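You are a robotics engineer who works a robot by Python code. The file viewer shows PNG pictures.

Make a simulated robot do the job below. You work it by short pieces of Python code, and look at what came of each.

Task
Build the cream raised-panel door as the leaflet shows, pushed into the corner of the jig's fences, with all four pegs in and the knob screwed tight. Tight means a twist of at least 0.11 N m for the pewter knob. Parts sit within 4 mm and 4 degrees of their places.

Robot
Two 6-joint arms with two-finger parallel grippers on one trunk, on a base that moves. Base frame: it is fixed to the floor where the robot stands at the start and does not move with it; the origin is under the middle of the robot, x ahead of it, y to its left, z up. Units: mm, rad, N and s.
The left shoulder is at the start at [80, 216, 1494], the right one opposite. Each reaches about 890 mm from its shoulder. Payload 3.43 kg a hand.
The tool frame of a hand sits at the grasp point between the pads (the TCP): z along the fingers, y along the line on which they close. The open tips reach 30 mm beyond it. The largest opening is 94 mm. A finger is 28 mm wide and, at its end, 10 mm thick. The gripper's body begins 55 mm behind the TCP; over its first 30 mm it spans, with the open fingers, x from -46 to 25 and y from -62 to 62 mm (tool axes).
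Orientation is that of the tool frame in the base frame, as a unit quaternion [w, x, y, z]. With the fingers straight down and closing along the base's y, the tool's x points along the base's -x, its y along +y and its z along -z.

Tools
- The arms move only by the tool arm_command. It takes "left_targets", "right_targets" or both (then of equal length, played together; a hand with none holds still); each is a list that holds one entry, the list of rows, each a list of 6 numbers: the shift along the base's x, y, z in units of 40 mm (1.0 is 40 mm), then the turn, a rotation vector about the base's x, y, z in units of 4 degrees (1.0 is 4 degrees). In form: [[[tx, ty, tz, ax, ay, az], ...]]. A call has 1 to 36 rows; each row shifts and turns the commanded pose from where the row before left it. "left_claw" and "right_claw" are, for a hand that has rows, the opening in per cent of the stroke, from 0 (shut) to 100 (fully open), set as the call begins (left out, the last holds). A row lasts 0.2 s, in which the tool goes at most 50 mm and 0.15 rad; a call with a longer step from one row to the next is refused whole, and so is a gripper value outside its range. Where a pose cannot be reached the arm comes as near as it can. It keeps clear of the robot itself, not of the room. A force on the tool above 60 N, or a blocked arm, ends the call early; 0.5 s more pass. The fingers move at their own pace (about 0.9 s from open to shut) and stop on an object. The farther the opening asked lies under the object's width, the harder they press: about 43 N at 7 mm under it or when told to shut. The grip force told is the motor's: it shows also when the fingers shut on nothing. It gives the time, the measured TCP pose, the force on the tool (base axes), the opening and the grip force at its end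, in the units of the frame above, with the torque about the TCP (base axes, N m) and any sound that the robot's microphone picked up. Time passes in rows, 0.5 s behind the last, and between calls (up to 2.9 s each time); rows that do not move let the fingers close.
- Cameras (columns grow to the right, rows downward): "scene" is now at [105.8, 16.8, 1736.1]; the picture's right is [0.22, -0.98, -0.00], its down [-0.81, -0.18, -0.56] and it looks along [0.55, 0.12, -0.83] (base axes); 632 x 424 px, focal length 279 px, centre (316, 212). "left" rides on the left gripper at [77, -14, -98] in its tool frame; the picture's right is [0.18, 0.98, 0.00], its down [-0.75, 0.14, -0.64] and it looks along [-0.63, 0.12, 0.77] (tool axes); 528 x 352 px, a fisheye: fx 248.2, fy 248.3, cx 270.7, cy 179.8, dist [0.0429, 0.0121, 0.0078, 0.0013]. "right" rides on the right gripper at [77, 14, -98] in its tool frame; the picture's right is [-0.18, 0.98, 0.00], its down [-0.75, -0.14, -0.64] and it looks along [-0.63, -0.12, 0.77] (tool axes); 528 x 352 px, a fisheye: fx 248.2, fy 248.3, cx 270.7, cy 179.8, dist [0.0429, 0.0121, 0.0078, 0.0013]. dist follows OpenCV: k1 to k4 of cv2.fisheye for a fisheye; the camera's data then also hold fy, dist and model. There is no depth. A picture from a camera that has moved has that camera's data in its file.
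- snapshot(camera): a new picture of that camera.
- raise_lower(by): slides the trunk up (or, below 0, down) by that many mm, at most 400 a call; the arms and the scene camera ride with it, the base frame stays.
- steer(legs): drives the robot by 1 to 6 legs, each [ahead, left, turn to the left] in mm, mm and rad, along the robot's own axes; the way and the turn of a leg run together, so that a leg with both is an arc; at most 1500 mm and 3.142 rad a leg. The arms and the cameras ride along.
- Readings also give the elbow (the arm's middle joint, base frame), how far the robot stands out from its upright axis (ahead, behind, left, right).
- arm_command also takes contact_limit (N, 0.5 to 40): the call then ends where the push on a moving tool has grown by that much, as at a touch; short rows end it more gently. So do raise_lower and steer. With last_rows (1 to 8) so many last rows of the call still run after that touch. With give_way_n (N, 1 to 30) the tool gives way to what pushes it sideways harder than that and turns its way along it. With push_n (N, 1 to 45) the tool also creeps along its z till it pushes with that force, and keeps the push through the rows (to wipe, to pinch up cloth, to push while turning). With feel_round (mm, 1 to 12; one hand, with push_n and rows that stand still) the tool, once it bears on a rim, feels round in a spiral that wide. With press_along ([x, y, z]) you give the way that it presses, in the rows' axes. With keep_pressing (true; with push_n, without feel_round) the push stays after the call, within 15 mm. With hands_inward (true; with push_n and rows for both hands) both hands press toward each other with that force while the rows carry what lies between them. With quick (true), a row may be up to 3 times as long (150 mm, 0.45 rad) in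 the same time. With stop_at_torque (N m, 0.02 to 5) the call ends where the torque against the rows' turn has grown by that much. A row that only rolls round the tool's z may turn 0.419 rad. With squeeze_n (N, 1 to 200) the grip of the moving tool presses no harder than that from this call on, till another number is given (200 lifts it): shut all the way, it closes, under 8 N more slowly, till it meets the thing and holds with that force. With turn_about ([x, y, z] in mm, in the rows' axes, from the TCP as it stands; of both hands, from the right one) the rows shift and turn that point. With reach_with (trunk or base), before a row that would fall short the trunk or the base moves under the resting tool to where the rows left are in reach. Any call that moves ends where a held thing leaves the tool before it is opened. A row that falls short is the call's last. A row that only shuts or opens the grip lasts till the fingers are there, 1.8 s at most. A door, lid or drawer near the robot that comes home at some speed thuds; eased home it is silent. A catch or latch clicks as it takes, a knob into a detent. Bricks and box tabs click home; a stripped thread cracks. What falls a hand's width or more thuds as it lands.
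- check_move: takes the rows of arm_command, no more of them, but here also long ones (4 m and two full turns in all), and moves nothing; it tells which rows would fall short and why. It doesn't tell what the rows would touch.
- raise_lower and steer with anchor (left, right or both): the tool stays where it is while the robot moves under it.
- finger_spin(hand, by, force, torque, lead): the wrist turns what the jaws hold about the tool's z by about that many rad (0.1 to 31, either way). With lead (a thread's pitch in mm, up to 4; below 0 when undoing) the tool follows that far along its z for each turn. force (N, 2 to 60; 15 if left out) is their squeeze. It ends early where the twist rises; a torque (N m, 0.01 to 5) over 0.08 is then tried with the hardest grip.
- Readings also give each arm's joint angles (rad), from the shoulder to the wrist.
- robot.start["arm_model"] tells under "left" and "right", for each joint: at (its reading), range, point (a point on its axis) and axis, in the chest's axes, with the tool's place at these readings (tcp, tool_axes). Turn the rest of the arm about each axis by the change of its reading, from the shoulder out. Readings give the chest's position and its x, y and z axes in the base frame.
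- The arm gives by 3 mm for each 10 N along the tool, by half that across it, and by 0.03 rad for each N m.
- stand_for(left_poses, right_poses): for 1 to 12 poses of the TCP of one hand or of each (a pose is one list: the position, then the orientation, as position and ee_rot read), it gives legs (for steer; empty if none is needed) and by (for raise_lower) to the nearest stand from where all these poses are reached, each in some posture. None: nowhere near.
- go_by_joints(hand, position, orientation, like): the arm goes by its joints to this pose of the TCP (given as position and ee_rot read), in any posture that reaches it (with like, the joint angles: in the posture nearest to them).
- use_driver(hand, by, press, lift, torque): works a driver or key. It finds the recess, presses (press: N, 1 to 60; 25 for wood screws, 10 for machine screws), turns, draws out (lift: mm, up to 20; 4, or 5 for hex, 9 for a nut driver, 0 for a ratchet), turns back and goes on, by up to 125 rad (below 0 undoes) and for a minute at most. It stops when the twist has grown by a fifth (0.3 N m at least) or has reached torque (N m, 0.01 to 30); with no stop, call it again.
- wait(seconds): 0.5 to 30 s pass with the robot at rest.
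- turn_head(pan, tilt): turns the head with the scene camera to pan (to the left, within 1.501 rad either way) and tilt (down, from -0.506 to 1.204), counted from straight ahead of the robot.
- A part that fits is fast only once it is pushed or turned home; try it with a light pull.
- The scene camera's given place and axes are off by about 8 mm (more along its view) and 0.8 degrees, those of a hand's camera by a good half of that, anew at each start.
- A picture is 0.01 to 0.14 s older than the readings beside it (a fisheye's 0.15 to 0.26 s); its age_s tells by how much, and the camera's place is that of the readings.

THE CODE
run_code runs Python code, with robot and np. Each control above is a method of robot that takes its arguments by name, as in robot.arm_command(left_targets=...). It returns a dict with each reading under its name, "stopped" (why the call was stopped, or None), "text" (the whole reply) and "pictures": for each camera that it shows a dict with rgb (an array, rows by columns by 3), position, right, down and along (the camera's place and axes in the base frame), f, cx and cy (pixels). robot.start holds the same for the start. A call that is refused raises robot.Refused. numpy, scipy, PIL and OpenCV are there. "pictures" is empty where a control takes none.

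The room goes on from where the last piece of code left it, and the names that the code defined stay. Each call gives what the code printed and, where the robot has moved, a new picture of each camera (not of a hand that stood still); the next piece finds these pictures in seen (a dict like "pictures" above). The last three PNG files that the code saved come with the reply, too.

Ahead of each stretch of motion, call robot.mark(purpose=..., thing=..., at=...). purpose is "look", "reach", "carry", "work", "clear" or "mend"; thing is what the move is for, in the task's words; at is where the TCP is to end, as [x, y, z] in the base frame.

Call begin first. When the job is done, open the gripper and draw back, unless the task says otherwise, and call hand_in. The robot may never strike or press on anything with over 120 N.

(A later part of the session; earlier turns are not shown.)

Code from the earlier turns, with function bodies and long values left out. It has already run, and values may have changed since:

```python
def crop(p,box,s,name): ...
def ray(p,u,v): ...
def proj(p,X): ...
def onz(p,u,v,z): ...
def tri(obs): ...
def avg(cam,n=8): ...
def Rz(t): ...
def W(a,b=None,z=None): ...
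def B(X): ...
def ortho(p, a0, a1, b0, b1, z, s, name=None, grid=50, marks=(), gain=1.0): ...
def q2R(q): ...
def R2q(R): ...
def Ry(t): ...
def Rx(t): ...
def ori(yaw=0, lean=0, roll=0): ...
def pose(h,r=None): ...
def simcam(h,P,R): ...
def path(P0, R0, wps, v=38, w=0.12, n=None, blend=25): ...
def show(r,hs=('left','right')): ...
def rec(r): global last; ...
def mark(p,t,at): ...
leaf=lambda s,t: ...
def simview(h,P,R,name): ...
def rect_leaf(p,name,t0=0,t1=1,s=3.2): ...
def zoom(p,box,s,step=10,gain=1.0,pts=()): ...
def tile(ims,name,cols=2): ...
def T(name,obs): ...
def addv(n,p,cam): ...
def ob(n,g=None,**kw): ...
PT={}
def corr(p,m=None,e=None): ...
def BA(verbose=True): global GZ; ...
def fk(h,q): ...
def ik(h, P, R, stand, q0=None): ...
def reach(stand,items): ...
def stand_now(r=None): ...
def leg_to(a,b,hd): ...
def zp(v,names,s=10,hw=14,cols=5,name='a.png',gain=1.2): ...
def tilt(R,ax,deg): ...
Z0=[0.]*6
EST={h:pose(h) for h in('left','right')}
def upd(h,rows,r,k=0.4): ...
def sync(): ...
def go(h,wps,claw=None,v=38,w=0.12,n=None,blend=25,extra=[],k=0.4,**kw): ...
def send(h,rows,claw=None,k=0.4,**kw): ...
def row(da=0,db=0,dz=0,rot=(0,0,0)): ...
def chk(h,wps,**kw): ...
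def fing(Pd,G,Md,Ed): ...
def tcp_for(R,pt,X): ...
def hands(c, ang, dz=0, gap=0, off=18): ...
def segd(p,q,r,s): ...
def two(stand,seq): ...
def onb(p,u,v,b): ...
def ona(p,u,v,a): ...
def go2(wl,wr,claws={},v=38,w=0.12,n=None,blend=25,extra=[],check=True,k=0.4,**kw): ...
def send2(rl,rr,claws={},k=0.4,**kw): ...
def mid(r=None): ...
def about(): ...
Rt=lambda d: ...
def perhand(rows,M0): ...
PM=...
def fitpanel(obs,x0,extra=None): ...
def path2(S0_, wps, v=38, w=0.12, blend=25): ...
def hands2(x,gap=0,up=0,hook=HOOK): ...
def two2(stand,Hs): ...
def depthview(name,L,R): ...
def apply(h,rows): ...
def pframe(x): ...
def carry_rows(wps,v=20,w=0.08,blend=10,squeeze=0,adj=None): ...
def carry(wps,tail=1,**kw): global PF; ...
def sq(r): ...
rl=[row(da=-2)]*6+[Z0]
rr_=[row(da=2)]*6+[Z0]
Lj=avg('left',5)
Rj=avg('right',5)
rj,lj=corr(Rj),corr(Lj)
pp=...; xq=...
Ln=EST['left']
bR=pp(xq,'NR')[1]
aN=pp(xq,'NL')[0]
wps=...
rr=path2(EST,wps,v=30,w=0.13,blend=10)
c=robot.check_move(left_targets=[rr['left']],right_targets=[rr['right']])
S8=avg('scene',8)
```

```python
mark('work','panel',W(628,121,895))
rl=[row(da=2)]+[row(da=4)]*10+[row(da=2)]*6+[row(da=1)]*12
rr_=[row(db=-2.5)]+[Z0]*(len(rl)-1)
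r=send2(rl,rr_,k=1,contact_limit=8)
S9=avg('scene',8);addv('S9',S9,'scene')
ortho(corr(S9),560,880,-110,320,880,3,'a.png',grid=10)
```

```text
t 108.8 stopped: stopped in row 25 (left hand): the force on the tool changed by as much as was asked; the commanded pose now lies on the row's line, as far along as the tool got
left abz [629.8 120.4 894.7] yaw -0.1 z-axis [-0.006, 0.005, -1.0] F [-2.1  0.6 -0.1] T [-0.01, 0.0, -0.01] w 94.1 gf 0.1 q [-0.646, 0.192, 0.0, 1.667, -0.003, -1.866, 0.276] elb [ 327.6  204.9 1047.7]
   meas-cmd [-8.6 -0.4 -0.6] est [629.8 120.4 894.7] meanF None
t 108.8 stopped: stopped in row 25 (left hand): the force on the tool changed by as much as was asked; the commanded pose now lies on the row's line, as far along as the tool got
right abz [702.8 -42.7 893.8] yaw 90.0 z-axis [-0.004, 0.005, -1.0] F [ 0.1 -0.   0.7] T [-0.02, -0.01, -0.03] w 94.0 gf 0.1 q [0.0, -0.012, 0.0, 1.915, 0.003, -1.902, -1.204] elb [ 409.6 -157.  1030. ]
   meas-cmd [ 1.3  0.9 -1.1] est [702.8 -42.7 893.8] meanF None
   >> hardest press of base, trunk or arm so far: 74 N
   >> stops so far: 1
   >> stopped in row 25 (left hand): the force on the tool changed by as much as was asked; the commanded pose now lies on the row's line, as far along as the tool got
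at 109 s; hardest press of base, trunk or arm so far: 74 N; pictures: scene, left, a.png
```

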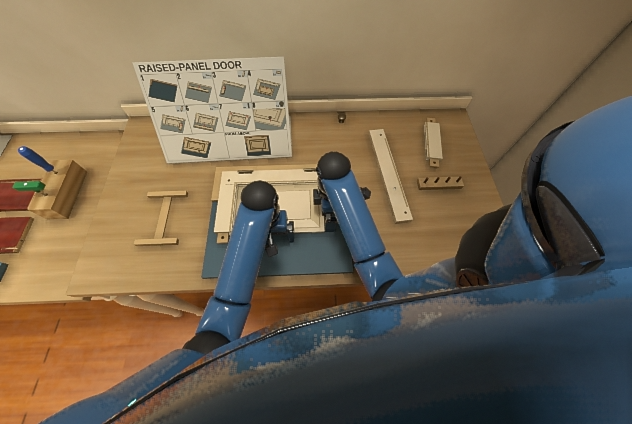

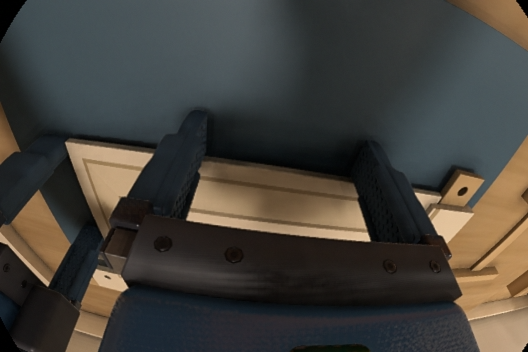

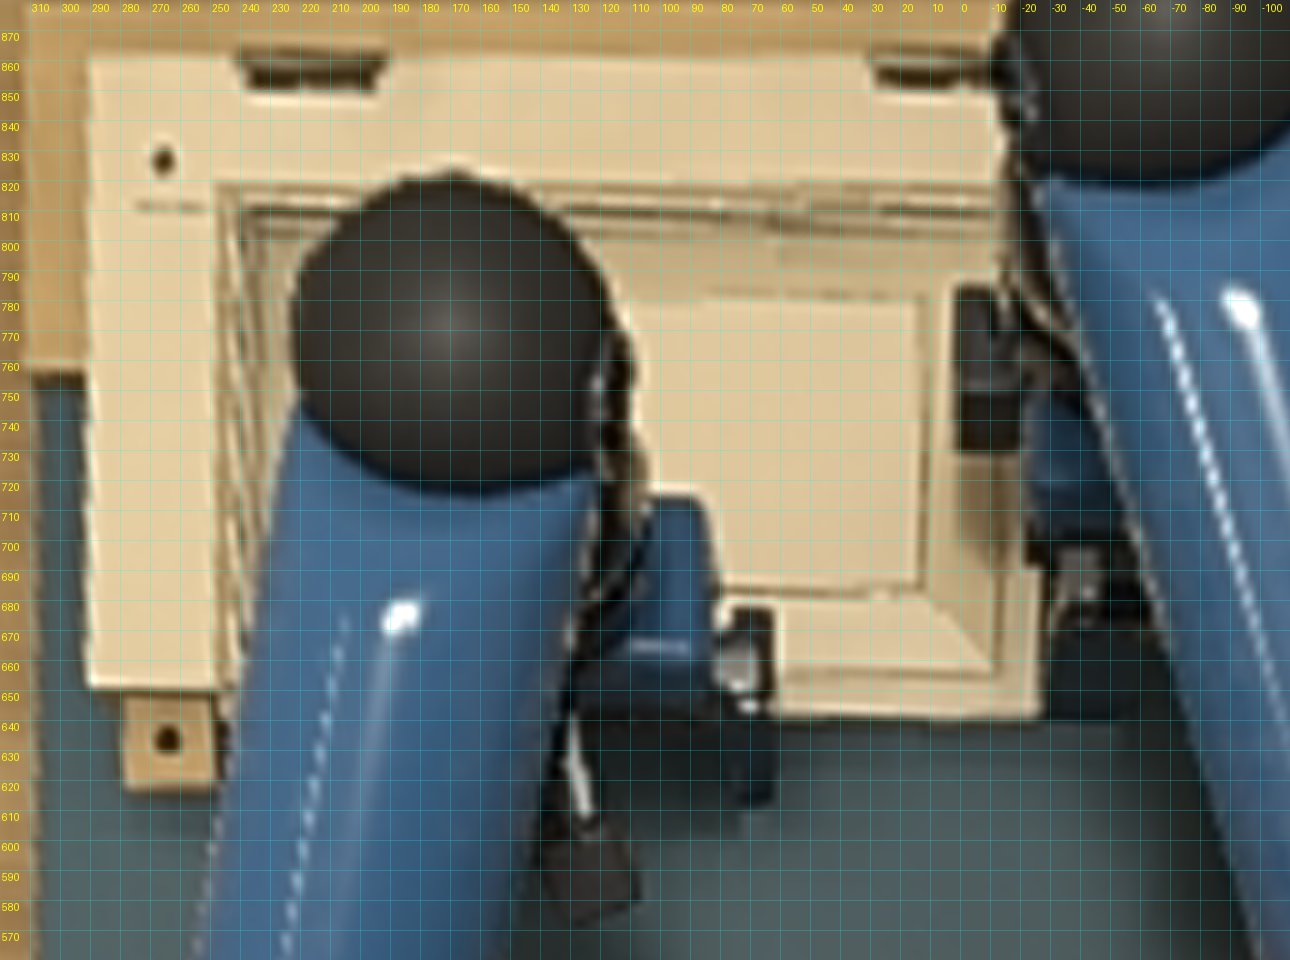

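```python
c1=(PT['r1N']+PT['r1F'])/2;d=PT['r1F']-PT['r1N'];y1=np.degrees(np.arctan2(d[1],d[0]));e1=Rz(np.radians(y1))[:,0];print(c1,y1)
LE=10
def rail_tcp(c,yaw,zb,back=105,lean=LE):
    R=ori(yaw,lean);e=Rz(np.radians(yaw))[:,0];X=np.array([c[0],c[1],zb+1.5+14*np.sin(np.radians(lean))])-e*back
    return tcp_for(R,(0,0,30),X),R
G1=rail_tcp(c1,y1,850);print(B(G1[0]))
wps=[{'left':(W(622,121,910),ori(0,0)),'right':(W(702,-50,915),ori(90,0))},
     {'left':(W(615,200,975),ori(0,14)),'right':(W(750,-150,945),ori(65,5))},
     {'left':(W(620,440,1060),ori(15,25)),'right':(G1[0]+[0,0,62],G1[1])}]
two2(stand_now(),wps)
rr=path2(EST,wps,v=38,w=0.13,blend=12);c=robot.check_move(left_targets=[rr['left']],right_targets=[rr['right']]);print(len(rr['left']),c['text'])
if 'every row' in c['text']:
    mark('reach','right rail',G1[0])
    r=send2(rr['left']+[Z0],rr['right']+[Z0],claws={'right':56},k=0.6)
    R8=avg('right',6);addv('R8',R8,'right');S10=avg('scene',10);addv('S10',S10,'scene')
    ortho(corr(R8),790,1000,-500,-340,862.5,5,'a.png',grid=10,marks=[PT['r1N']])
    ortho(corr(S10),590,880,-110,320,882,3,'b.png',grid=10)
```

```text
[ 978.3 -425.9  862.5] -9.79566118275707
[ 869.7 -407.2  883.5]
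clear 188 [([622.0, 121.0, 910.0], 0.0, [-0.65, 0.17, 1.74, 0.0, -1.91, 0.28]), ([702.0, -50.0, 915.0], 0.0, [0.01, -0.01, 1.98, 0.0, -1.96, -1.21])]
clear 368 [([615.0, 200.0, 975.0], 0.0, [-0.47, 0.03, 2.1, -0.02, -1.89, 0.09]), ([750.0, -150.0, 945.0], 0.3, [0.36, 0.06, 1.99, 0.09, -2.01, -1.09])]
clear 431 [([620.0, 440.0, 1060.0], 0.0, [0.17, 0.2, 2.16, 0.13, -1.93, -0.21]), ([870.0, -407.0, 945.0], 0.0, [0.84, 0.45, 1.42, 0.05, -1.71, -0.29])]
17 every row is in reach
t 113.2 stopped: None
left abz [ 619.6  439.1 1060.7] yaw 15.2 z-axis [0.415, 0.11, -0.903] F [ 1.   0.8 -0.7] T [0.01, -0.02, 0.01] w 94.1 gf 0.1 q [0.166, 0.197, 0.0, 2.162, 0.126, -1.929, -0.197] elb [ 319.   289.8 1045.1]
   meas-cmd [-0.4 -0.9  0.7] est [ 619.7  439.4 1060.4] meanF None
t 113.2 stopped: None
right abz [ 871.4 -406.6  944. ] yaw -9.5 z-axis [0.171, -0.028, -0.985] F [ 0.7  0.5 -0.7] T [0.0, 0.0, 0.02] w 53.0 gf 0.0 q [0.843, 0.468, 0.0, 1.403, 0.054, -1.703, -0.297] elb [ 554.8 -255.4 1088.2]
   meas-cmd [ 1.6  0.5 -1.5] est [ 870.7 -406.8  944.6] meanF None
   >> hardest press of base, trunk or arm so far: 74 N
   >> stops so far: 1
at 113 s; hardest press of base, trunk or arm so far: 74 N; pictures: scene, right, left, a.png, b.png
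```

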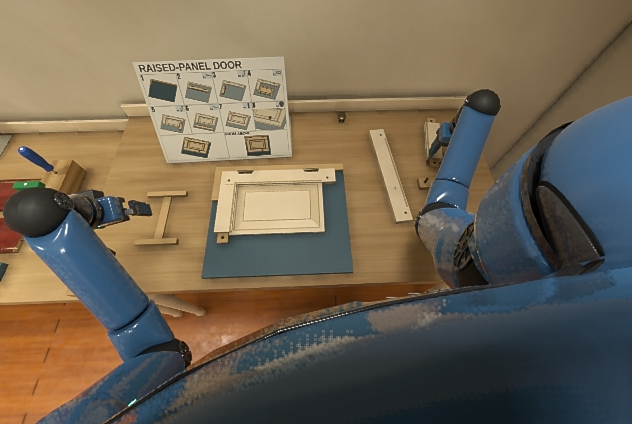

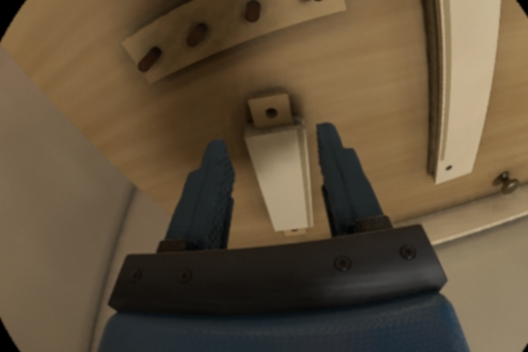

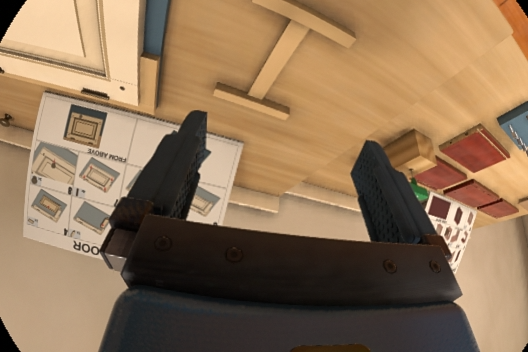

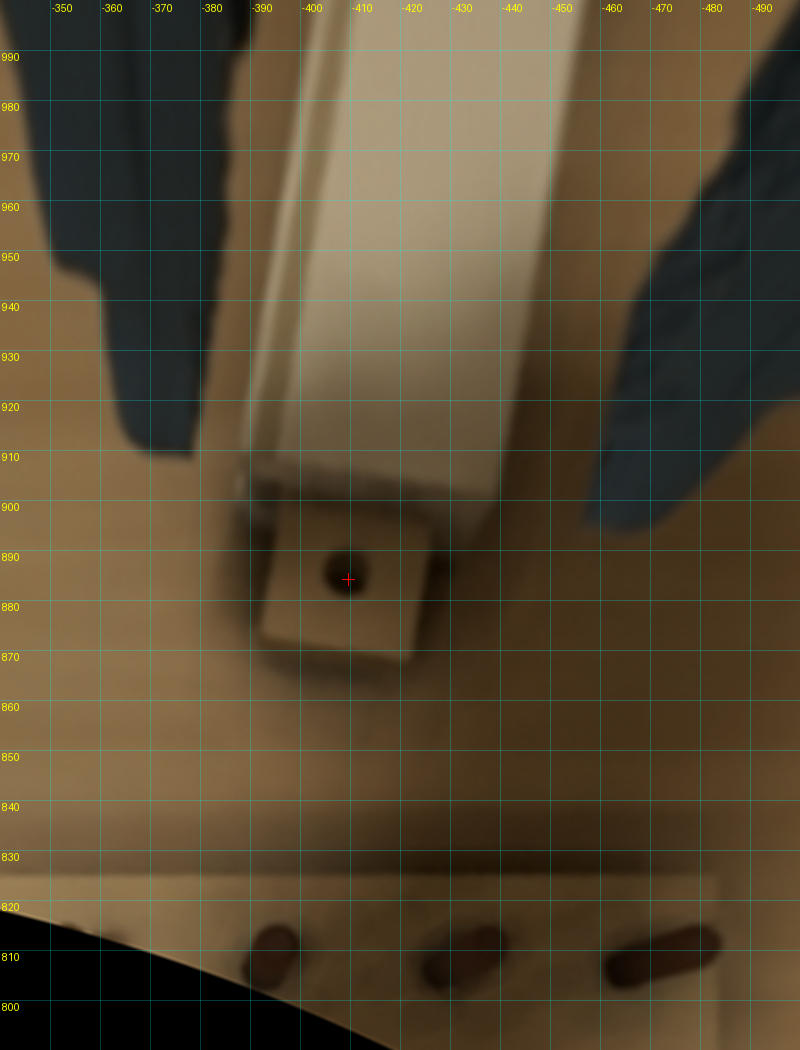

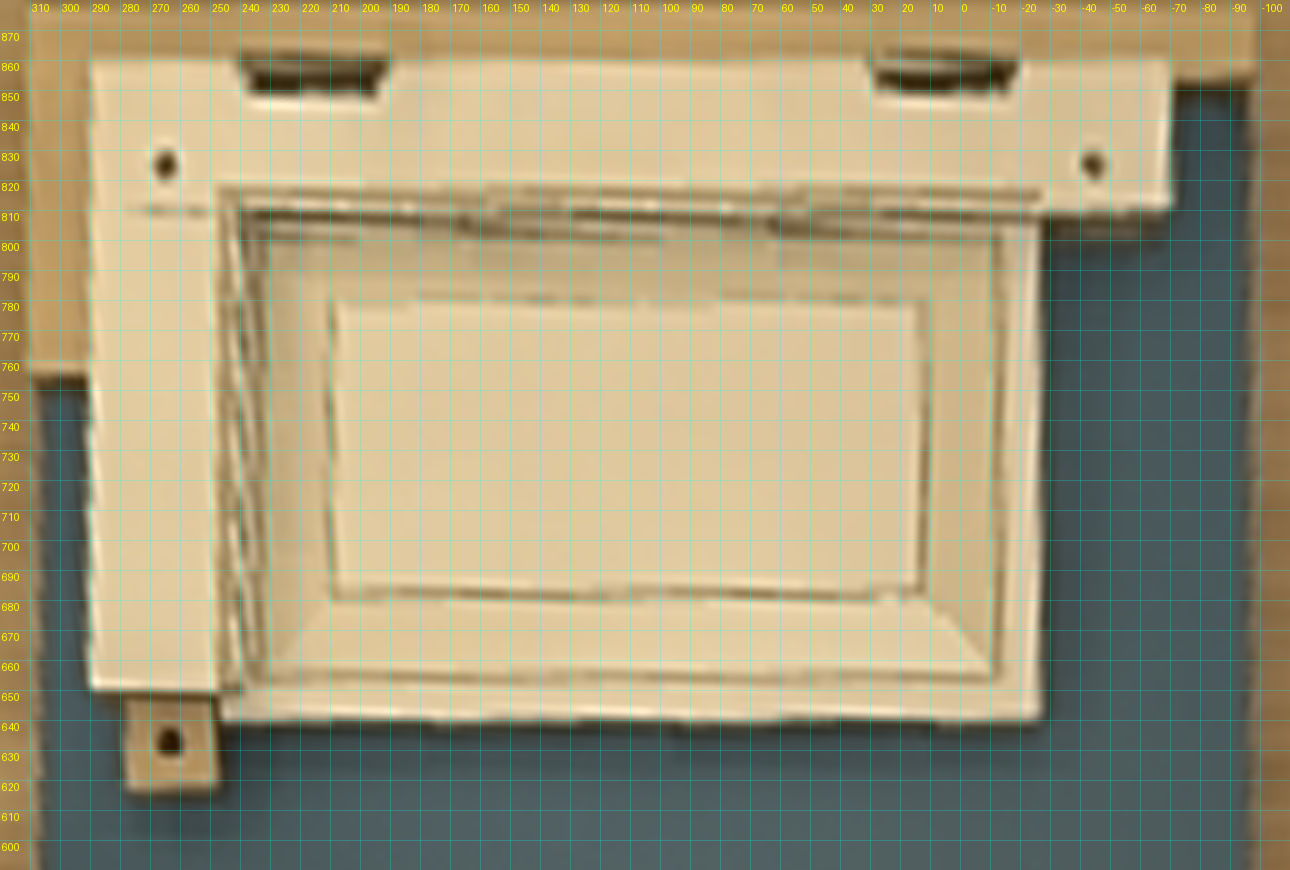

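```python
r=go('right',[(G1[0]+W(.5,0,0),G1[1])],v=20,extra=[])
if not r['stopped']: r=send('right',[Z0],claw=0)
R9=avg('right',6);addv('R9',R9,'right')
zp('R8',['r1N','r1F','peg2','peg3','peg4','kF','kFL','kFR','knob','r1cNR'],12,12,5,'a.png')
ortho(corr(R9),860,1040,-480,-360,870,6,'b.png',grid=10,gain=1.3)
```

```text
t 114.8 stopped: None
right abz [ 869.5 -407.7  884.8] yaw -9.9 z-axis [0.171, -0.027, -0.985] F [-0.6  0.4 -0.3] T [-0.01, 0.02, -0.04] w 53.0 gf 0.1 q [0.845, 0.447, 0.0, 1.25, 0.052, -1.531, -0.3] elb [ 551.1 -254.7 1085. ]
   meas-cmd [-0.7 -0.5  1.3] est [ 869.9 -407.4  884. ] meanF None
   >> hardest press of base, trunk or arm so far: 74 N
   >> stops so far: 1
t 116.1 stopped: None
right abz [ 869.8 -407.5  885.1] yaw -9.9 z-axis [0.171, -0.027, -0.985] F [-0.3  0.4  1.6] T [-0.02, 0.0, -0.03] w 29.7 gf 42.9 q [0.845, 0.449, 0.0, 1.25, 0.052, -1.532, -0.298] elb [ 551.1 -254.7 1085. ]
   meas-cmd [-0.2 -0.1  1.1] est [ 869.9 -407.4  884.4] meanF [-0.4  0.   0.5]
   >> hardest press of base, trunk or arm so far: 74 N
   >> stops so far: 1
at 116 s; hardest press of base, trunk or arm so far: 74 N; pictures: scene, right, a.png, b.png
```

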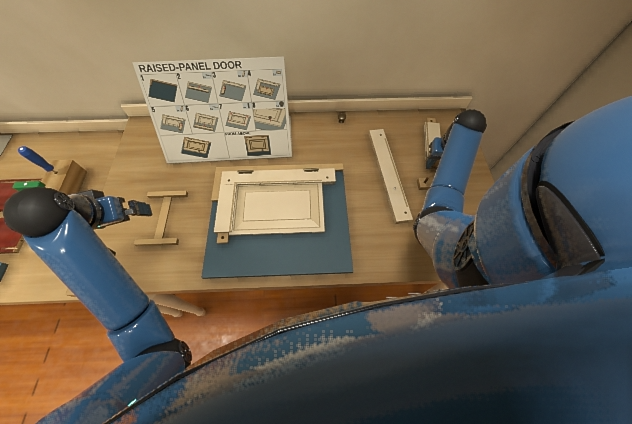

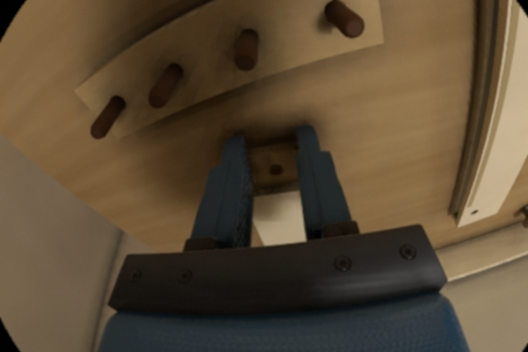

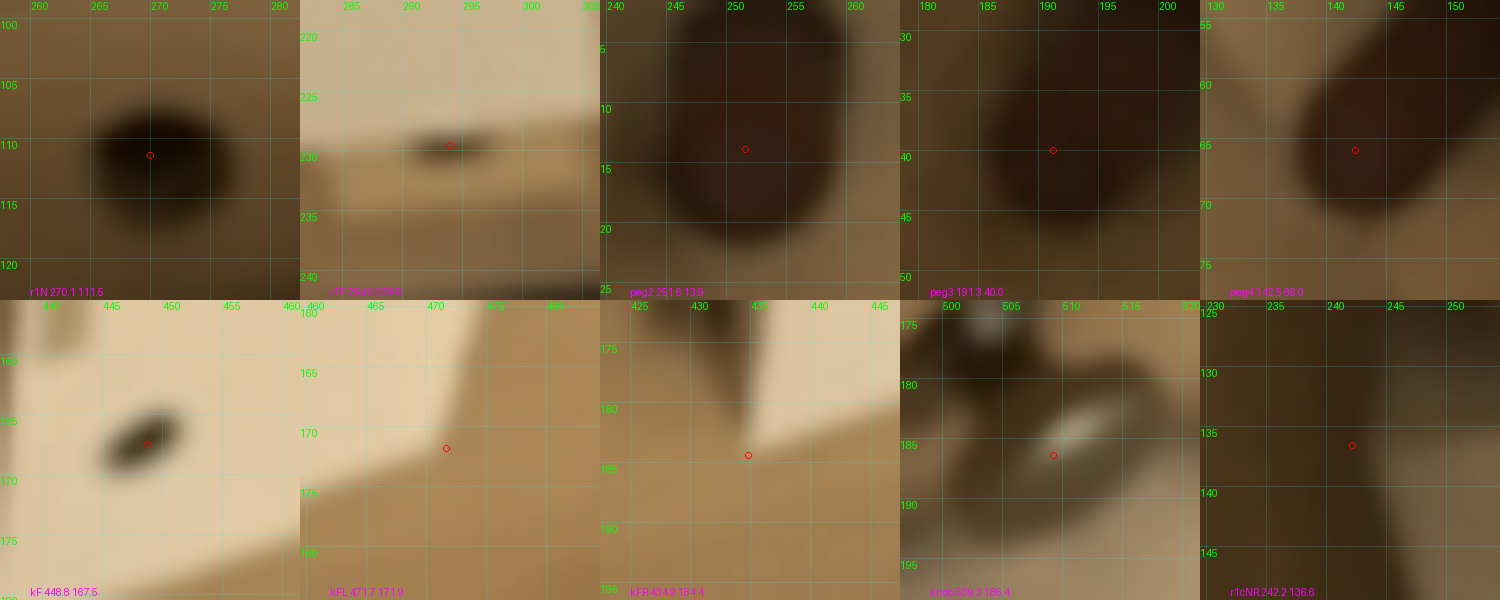

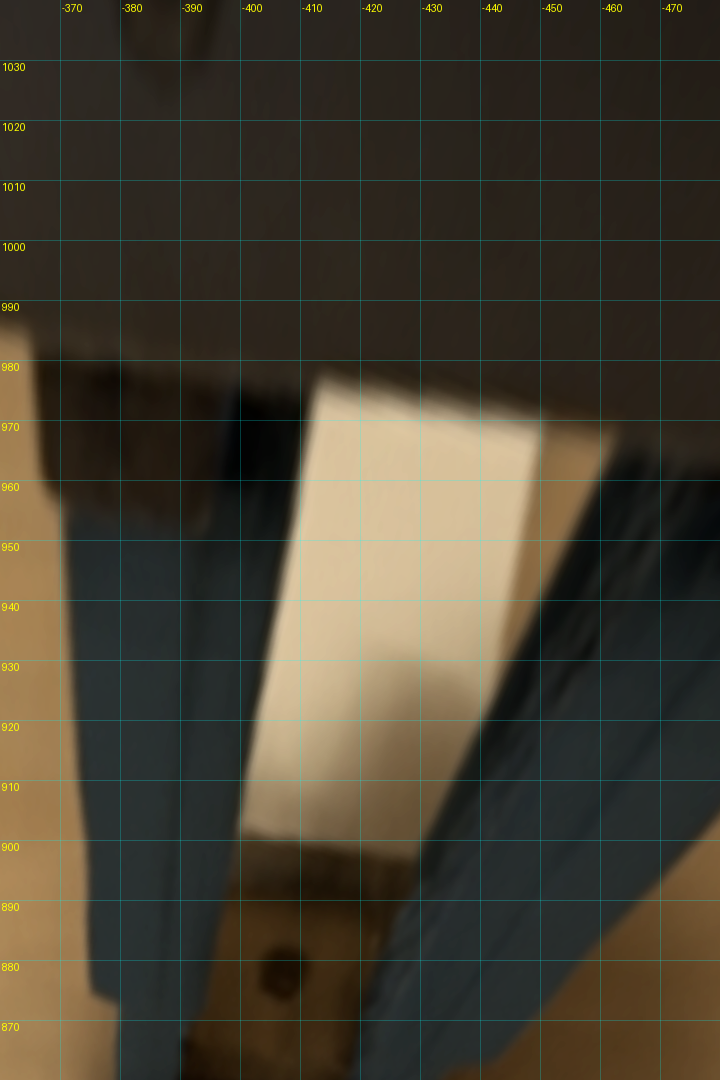

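```python
ob('r1N',R8=(271,112.5));ob('r1F',R8=(294,229.8));ob('peg2',R8=(252.3,15));ob('peg3',R8=(192,40.7));ob('peg4',R8=(143,66.2));ob('kF',R8=(448.3,167.3));ob('kFL',R8=(471.2,171.7));ob('kFR',R8=(434.7,184.2));ob('knob',R8=(509.6,186))
Rr=ori(0,LE);p=B(EST['right'][0])
wp=[(W(p[0],p[1],938),EST['right'][1]),(W(720,-190,938),ori(-3,LE)),(W(590,-70,925),Rr),(W(580,-61,912),Rr),(W(580,-60,900),Rr)]
r=chk('right',wp,v=32,blend=14)
if 'every row' in r['text']:
    mark('carry','right rail',W(580,-60,896.5))
    r=go('right',wp,v=32,blend=14,extra=[Z0],k=.6)
    R10=avg('right',6);addv('R10',R10,'right');S11=avg('scene',10);addv('S11',S11,'scene')
    tile([zoom(R9,(220,130,340,260),6,gain=1.5),zoom(R10,(220,130,340,260),6,gain=1.5)],'a.png')
    ortho(corr(S11),590,880,-110,60,885,4,'b.png',grid=10)
```

```text
19 rows: every row is in reach
t 120.3 stopped: None
right abz [581.1 -59.9 900.3] yaw -0.1 z-axis [0.17, -0.006, -0.985] F [ 0.1  0.2 -1.1] T [-0.04, 0.14, -0.01] w 29.7 gf 43.1 q [-0.218, -0.436, 0.0, 2.286, -0.099, -1.709, 0.564] elb [ 282.1 -236.4 1049.6]
   meas-cmd [1.1 0.1 0.3] est [580.7 -60.  900.2] meanF None
   >> hardest press of base, trunk or arm so far: 74 N
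   >> stops so far: 1
at 120 s; hardest press of base, trunk or arm so far: 74 N; pictures: scene, right, a.png, b.png
```

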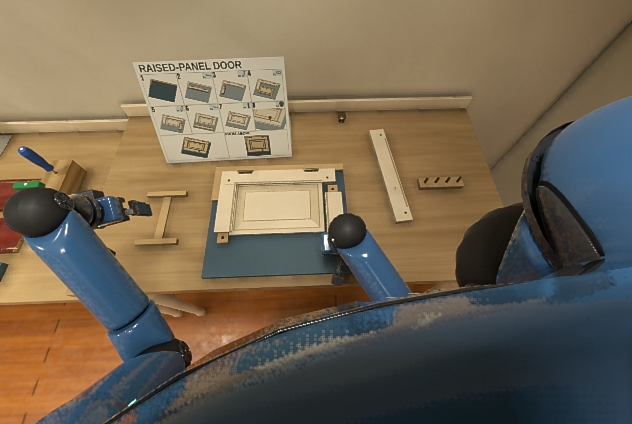

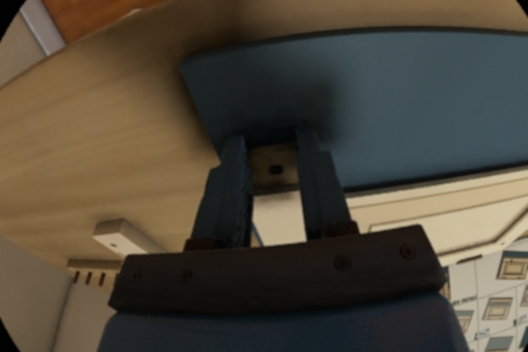

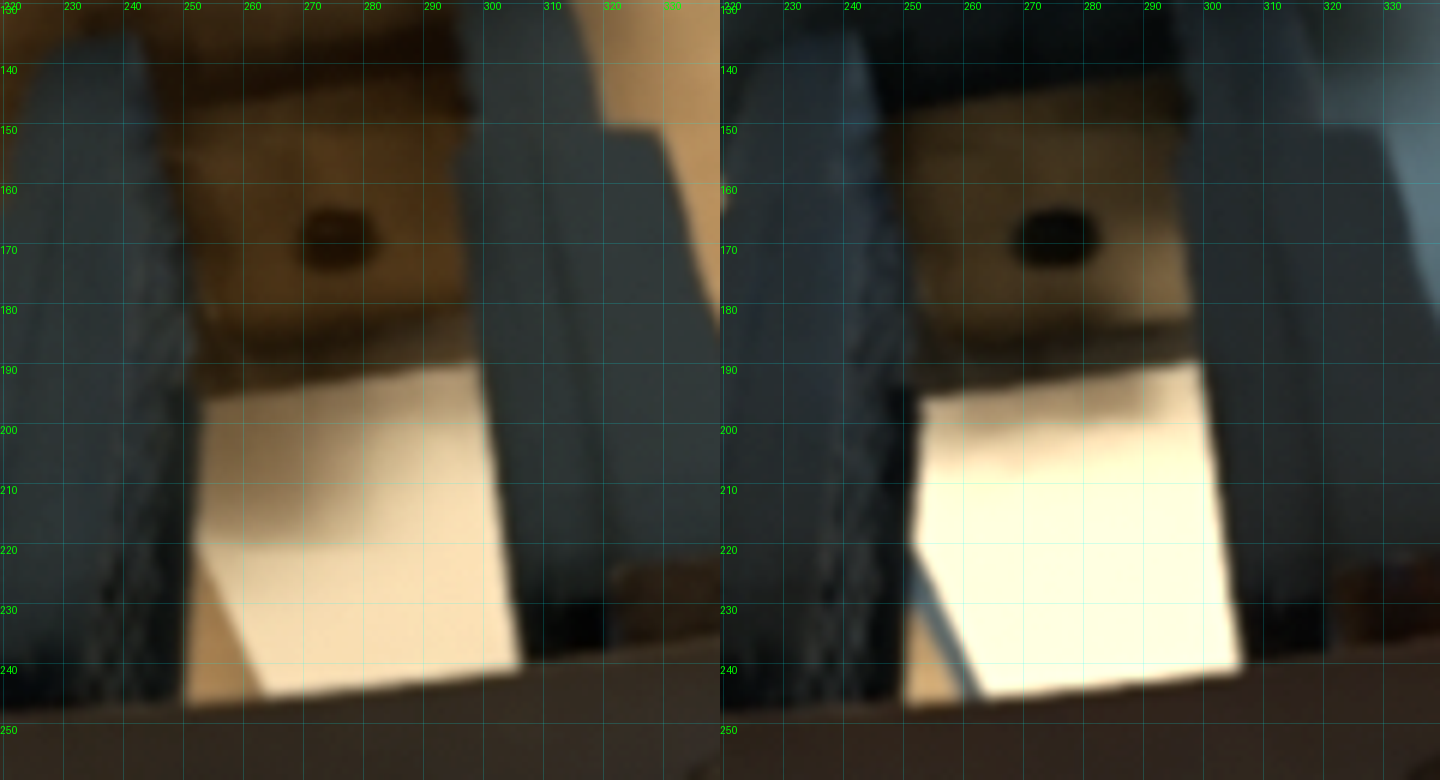

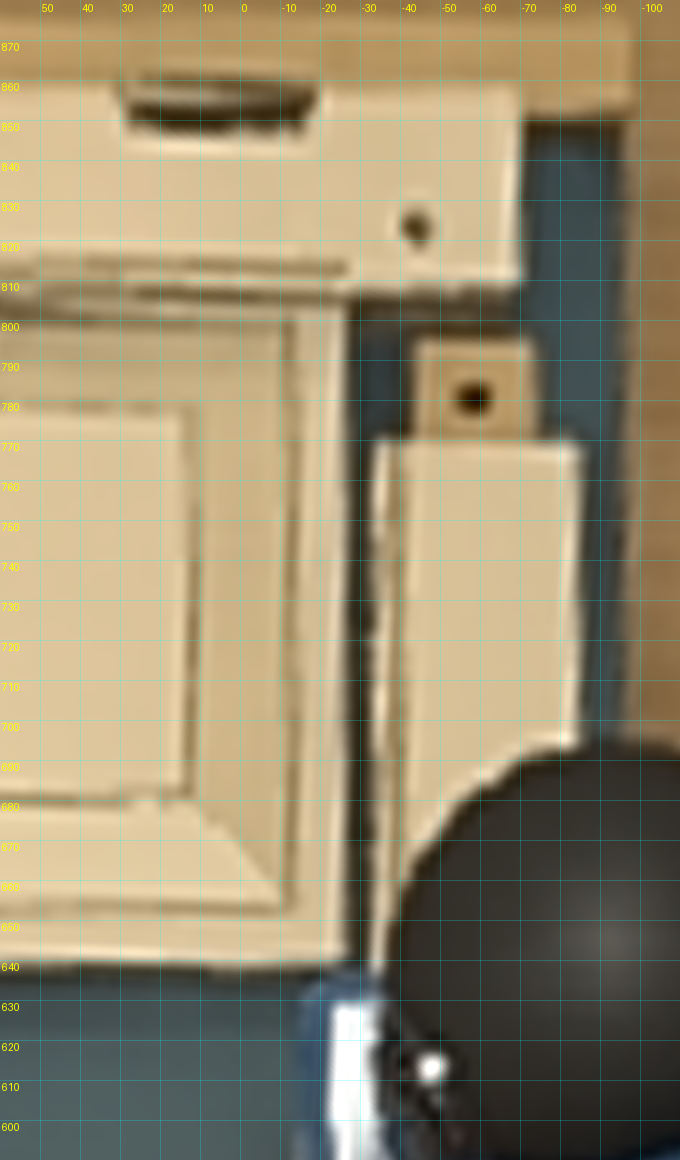

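```python
r=send('right',[row(dz=-1.2,rot=(0,.15,0)),row(dz=-1.2)]+[row(dz=-.6)]*8,contact_limit=2.5,k=1)
mark('work','right rail',W(620,-45,896.5))
r=send('right',[row(db=2)]*6+[row(db=1.1)]*3+[Z0,Z0],contact_limit=5,k=1)
S12=avg('scene',10);addv('S12',S12,'scene')
ortho(corr(S12),630,880,-110,40,882,5,'b.png',grid=10)
```

```text
t 121.9 stopped: stopped in row 5 (right hand): the force on the tool changed by as much as was asked; the commanded pose now lies on the row's line, as far along as the tool got
right abz [580.6 -59.4 898. ] yaw 0.2 z-axis [0.174, -0.004, -0.985] F [ 0.4 -0.3 -0.2] T [0.04, 0.11, 0.01] w 29.7 gf 43.3 q [-0.223, -0.436, 0.0, 2.276, -0.101, -1.696, 0.569] elb [ 282.1 -236.4 1049.6]
   meas-cmd [-0.1  0.5  5. ] est [580.6 -59.4 898. ] meanF None
   >> hardest press of base, trunk or arm so far: 74 N
   >> stops so far: 1
   >> stopped in row 5 (right hand): the force on the tool changed by as much as was asked; the commanded pose now lies on the row's line, as far along as the tool got
t 124.2 stopped: None
right abz [579.3 -45.7 897.7] yaw 0.2 z-axis [0.17, -0.003, -0.985] F [0.3 0.4 0.2] T [-0.0, 0.09, -0.01] w 29.7 gf 42.8 q [-0.286, -0.412, 0.0, 2.264, -0.108, -1.716, 0.628] elb [ 292.1 -236.5 1046.9]
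   meas-cmd [-1.3 -1.6 -0.3] est [579.3 -45.7 897.7] meanF [ 0.3  0.1 -1. ]
   >> hardest press of base, trunk or arm so far: 74 N
   >> stops so far: 1
at 124 s; hardest press of base, trunk or arm so far: 74 N; pictures: scene, right, b.png
```

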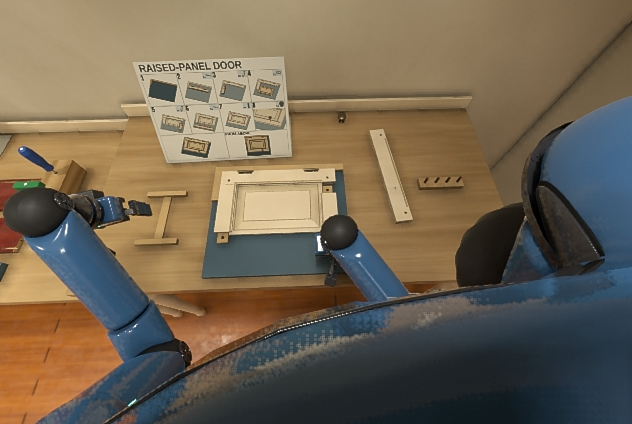

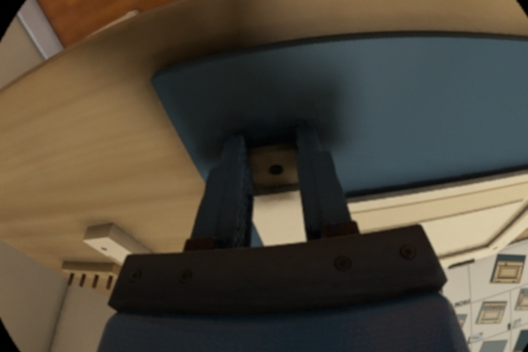

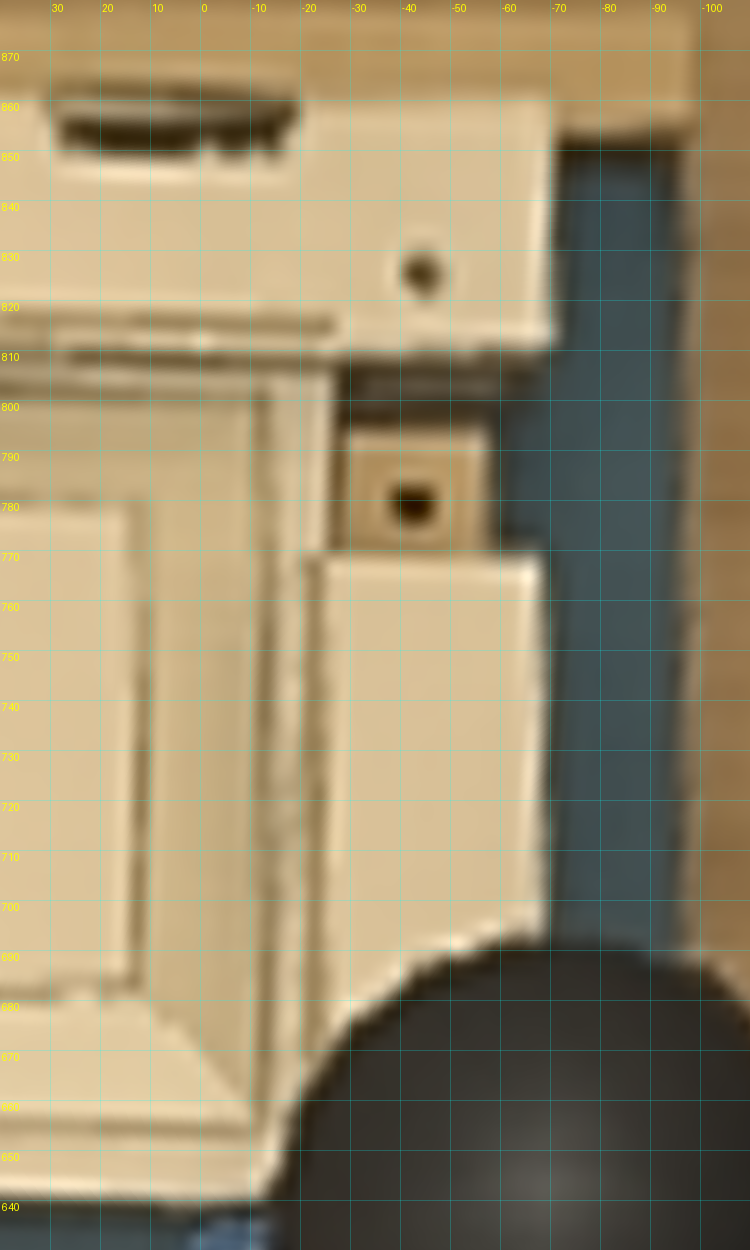

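```python
rows=[row(da=2,dz=-.2)]+[row(da=2.5,db=-.15)]*6+[row(da=2)]*10+[row(da=1)]*12
r=send('right',rows,contact_limit=10,k=1)
S13=avg('scene',10);addv('S13',S13,'scene')
ortho(corr(S13),630,880,-110,40,882,5,'b.png',grid=10)
```

```text
t 129.7 stopped: stopped in row 25 (right hand): the force on the tool changed by as much as was asked; the commanded pose now lies on the row's line, as far along as the tool got
right abz [620.3 -44.5 898.6] yaw 0.1 z-axis [0.168, -0.003, -0.986] F [-2.3 -0.1 -1.2] T [0.0, 0.16, -0.04] w 29.7 gf 43.0 q [-0.178, -0.309, 0.0, 2.19, -0.093, -1.738, 0.52] elb [ 318.1 -207.1 1037.2]
   meas-cmd [-8.1  2.2  1.1] est [620.3 -44.5 898.6] meanF None
   >> hardest press of base, trunk or arm so far: 74 N
   >> stops so far: 1
   >> stopped in row 25 (right hand): the force on the tool changed by as much as was asked; the commanded pose now lies on the row's line, as far along as the tool got
at 130 s; hardest press of base, trunk or arm so far: 74 N; pictures: scene, right, b.png
```

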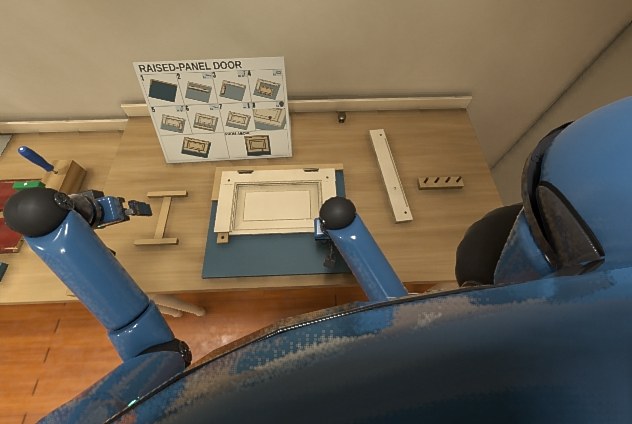

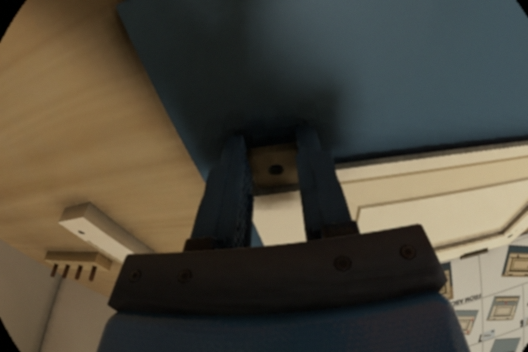

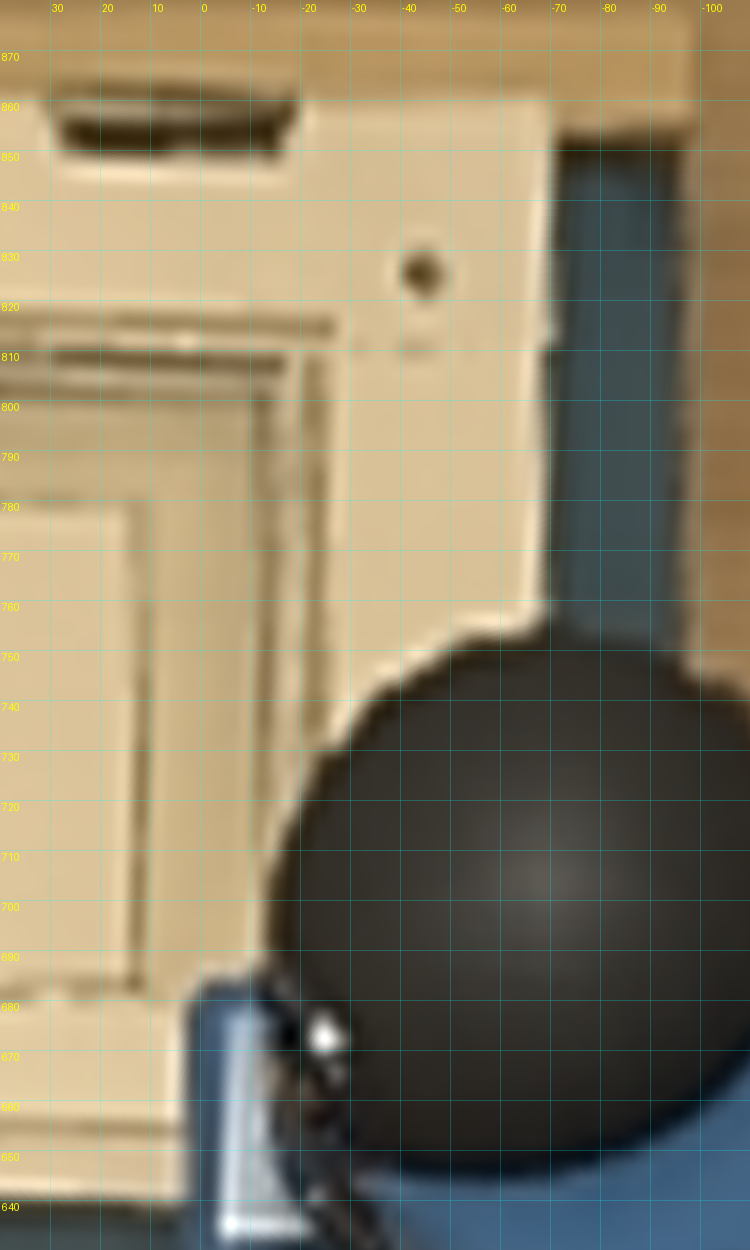

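```python
BA(['k','peg'])
kc=np.mean([PT[n] for n in('kNL','kFL','kNR','kFR')],0);d=PT['kF']-PT['kN'];ky=np.degrees(np.arctan2(d[1],d[0]));print(kc,ky,np.linalg.norm(d))
mark('clear','right rail',W(615,-44.5,925))
r=send('right',[row(da=-.5),Z0],claw=45)
wp=[(W(614,-44.5,930),Rr),(W(720,-130,950),ori(3,8)),(W(kc[0],kc[1],945),ori(ky,0))]
r=chk('right',wp,v=36,blend=14)
if 'every row' in r['text']:
    mark('reach','knob stile',W(kc[0],kc[1],882))
    r=go('right',wp,claw=78,v=36,blend=14,extra=[Z0],k=.6)
    R11=avg('right',6);addv('R11',R11,'right');S14=avg('scene',10);addv('S14',S14,'scene')
    ortho(corr(R11),740,1050,-330,-170,870,3.5,'a.png',grid=10,marks=[PT['kF'],PT['kFL'],PT['kFR'],kc])
    ortho(corr(S14),590,880,-110,320,874.5,3,'b.png',grid=10)
```

```text
scene [-3.1 -2.   6.9] [-0.25, 0.73, 0.26] sd [2.2 2.2 1.4] [0.13, 0.13, 0.08]
left [-7.9 -0.3 -0.7] [-0.12, -0.44, -0.19] sd [0.4 0.7 0.8] [0.12, 0.09, 0.08]
right [-1.2 -3.2 -2. ] [-0.01, 0.22, -0.4] sd [0.4 0.8 0.8] [0.13, 0.09, 0.07]
{'blk': (866.6, 1.3), 'door': (882.1, 1.1), 'fence': (873.1, 1.1), 'field': (885.2, 1.9), 'jig': (862.0, 0.7), 'pegtop': (889.5, 1.1), 'stile': (870.0, 1.0), 'table': (850.3, 1.5), 'tenon': (862.5, 1.2), 'tongue': (877.3, 1.0)}
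kN [ 698.  -274.3  870. ] [0.8 0.8 1. ] 5
kF [1005.5 -244.3  869.9] [0.9 0.7 1. ] 9
kNL [ 670.  -241.8  869.9] [0.9 0.9 1. ] 3
kNR [ 674.2 -291.5  870. ] [0.9 1.1 1. ] 3
kFL [1027.  -206.6  869.9] [1.  0.8 1. ] 7
kFR [1032.  -256.9  870. ] [1.  0.7 1. ] 8
peg1 [ 805.  -357.4  889.5] [0.9 0.7 1.1] 4
peg2 [ 805.  -392.1  889.5] [0.7 0.6 1.1] 5
peg3 [ 805.1 -427.7  889.5] [0.7 0.6 1.1] 4
peg4 [ 805.1 -462.7  889.5] [0.8 0.8 1.1] 3
knob [1093.7 -115.3  870.4] [1.2 0.9 1.2] 5
big: [('L3', 'fenLo', [1.2, 0.3])]
[ 850.8 -249.2  870. ] 5.586391184044212 308.90763633331517
t 130.7 stopped: None
right abz [620.8 -44.7 898.4] yaw 0.1 z-axis [0.168, -0.003, -0.986] F [-0.2  0.6 -1.2] T [0.01, -0.03, -0.02] w 41.9 gf 0.0 q [-0.176, -0.305, 0.0, 2.19, -0.094, -1.742, 0.518] elb [ 316.4 -208.1 1036. ]
   meas-cmd [ 1.1 -0.2 -0.2] est [620.2 -44.5 898.5] meanF None
   >> hardest press of base, trunk or arm so far: 74 N
   >> stops so far: 1
12 rows: every row is in reach
t 133.4 stopped: None
right abz [ 850.2 -251.   944.6] yaw 5.8 z-axis [-0.002, 0.0, -1.0] F [-0.6  0.   0.1] T [-0.01, -0.01, 0.01] w 73.8 gf 0.1 q [0.543, 0.375, 0.0, 1.56, 0.0, -1.936, -0.276] elb [ 546.9 -195.4 1072.5]
   meas-cmd [-0.6 -1.8 -0.4] est [ 850.4 -250.3  944.8] meanF None
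   >> hardest press of base, trunk or arm so far: 74 N
   >> stops so far: 1
at 133 s; hardest press of base, trunk or arm so far: 74 N; pictures: scene, right, a.png, b.png
```

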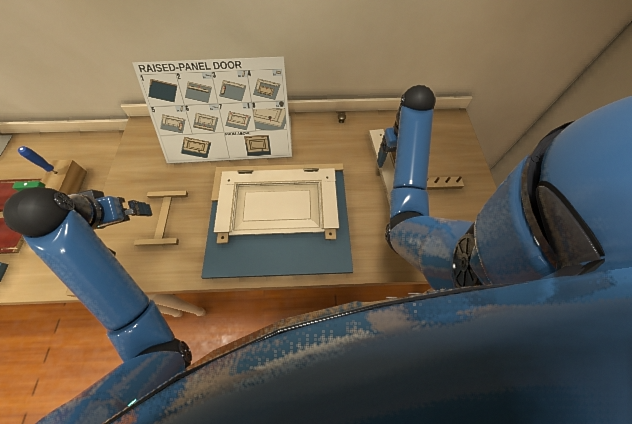

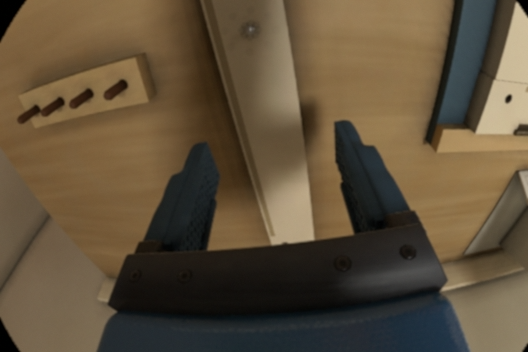

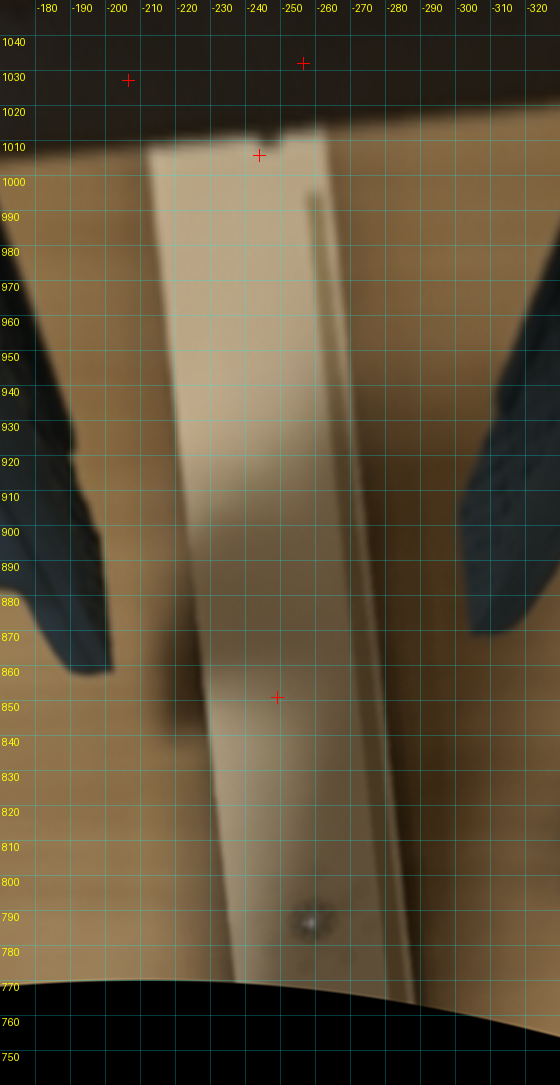

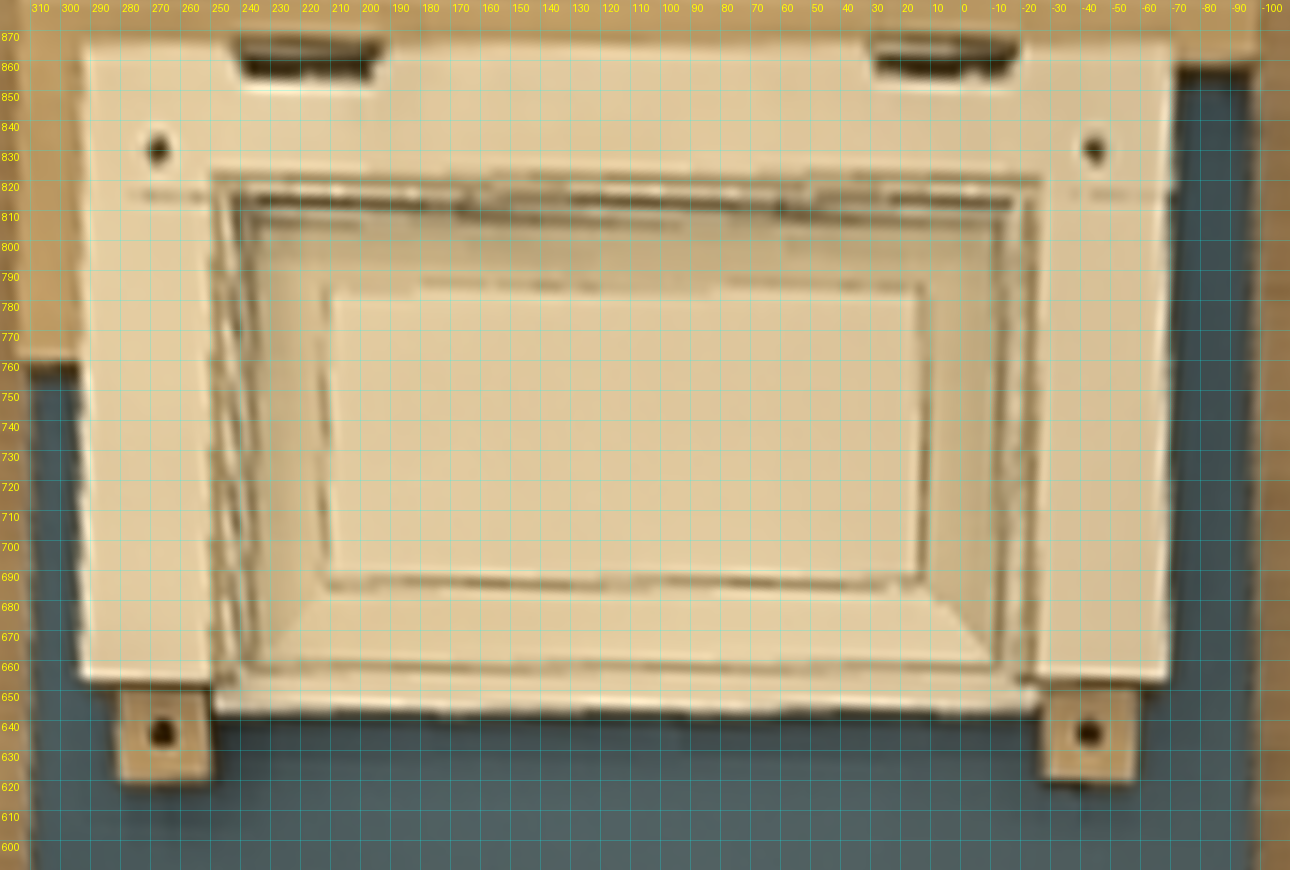

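```python
R11b=avg('right',6);addv('R11b',R11b,'right');print(R11['position'],R11b['position'],R11['age_s'],R11b['age_s'],np.abs(R11['rgb'].astype(int)-R11b['rgb']).mean())
zp('R11b',['peg1','peg2','peg3','blkNL','fenRn','fenRf','holeFR','kF'],12,12,4,'a.png')
zp('R11',['peg1','peg2','peg3','blkNL','fenRn','fenRf','holeFR','kF'],12,12,4,'b.png')
```

```text
[ 808.   -78.9 1041.1] [ 808.   -78.9 1041.1] 0.213 0.213 0.45408273071625344
at 133 s; hardest press of base, trunk or arm so far: 74 N; pictures: a.png, b.png
```

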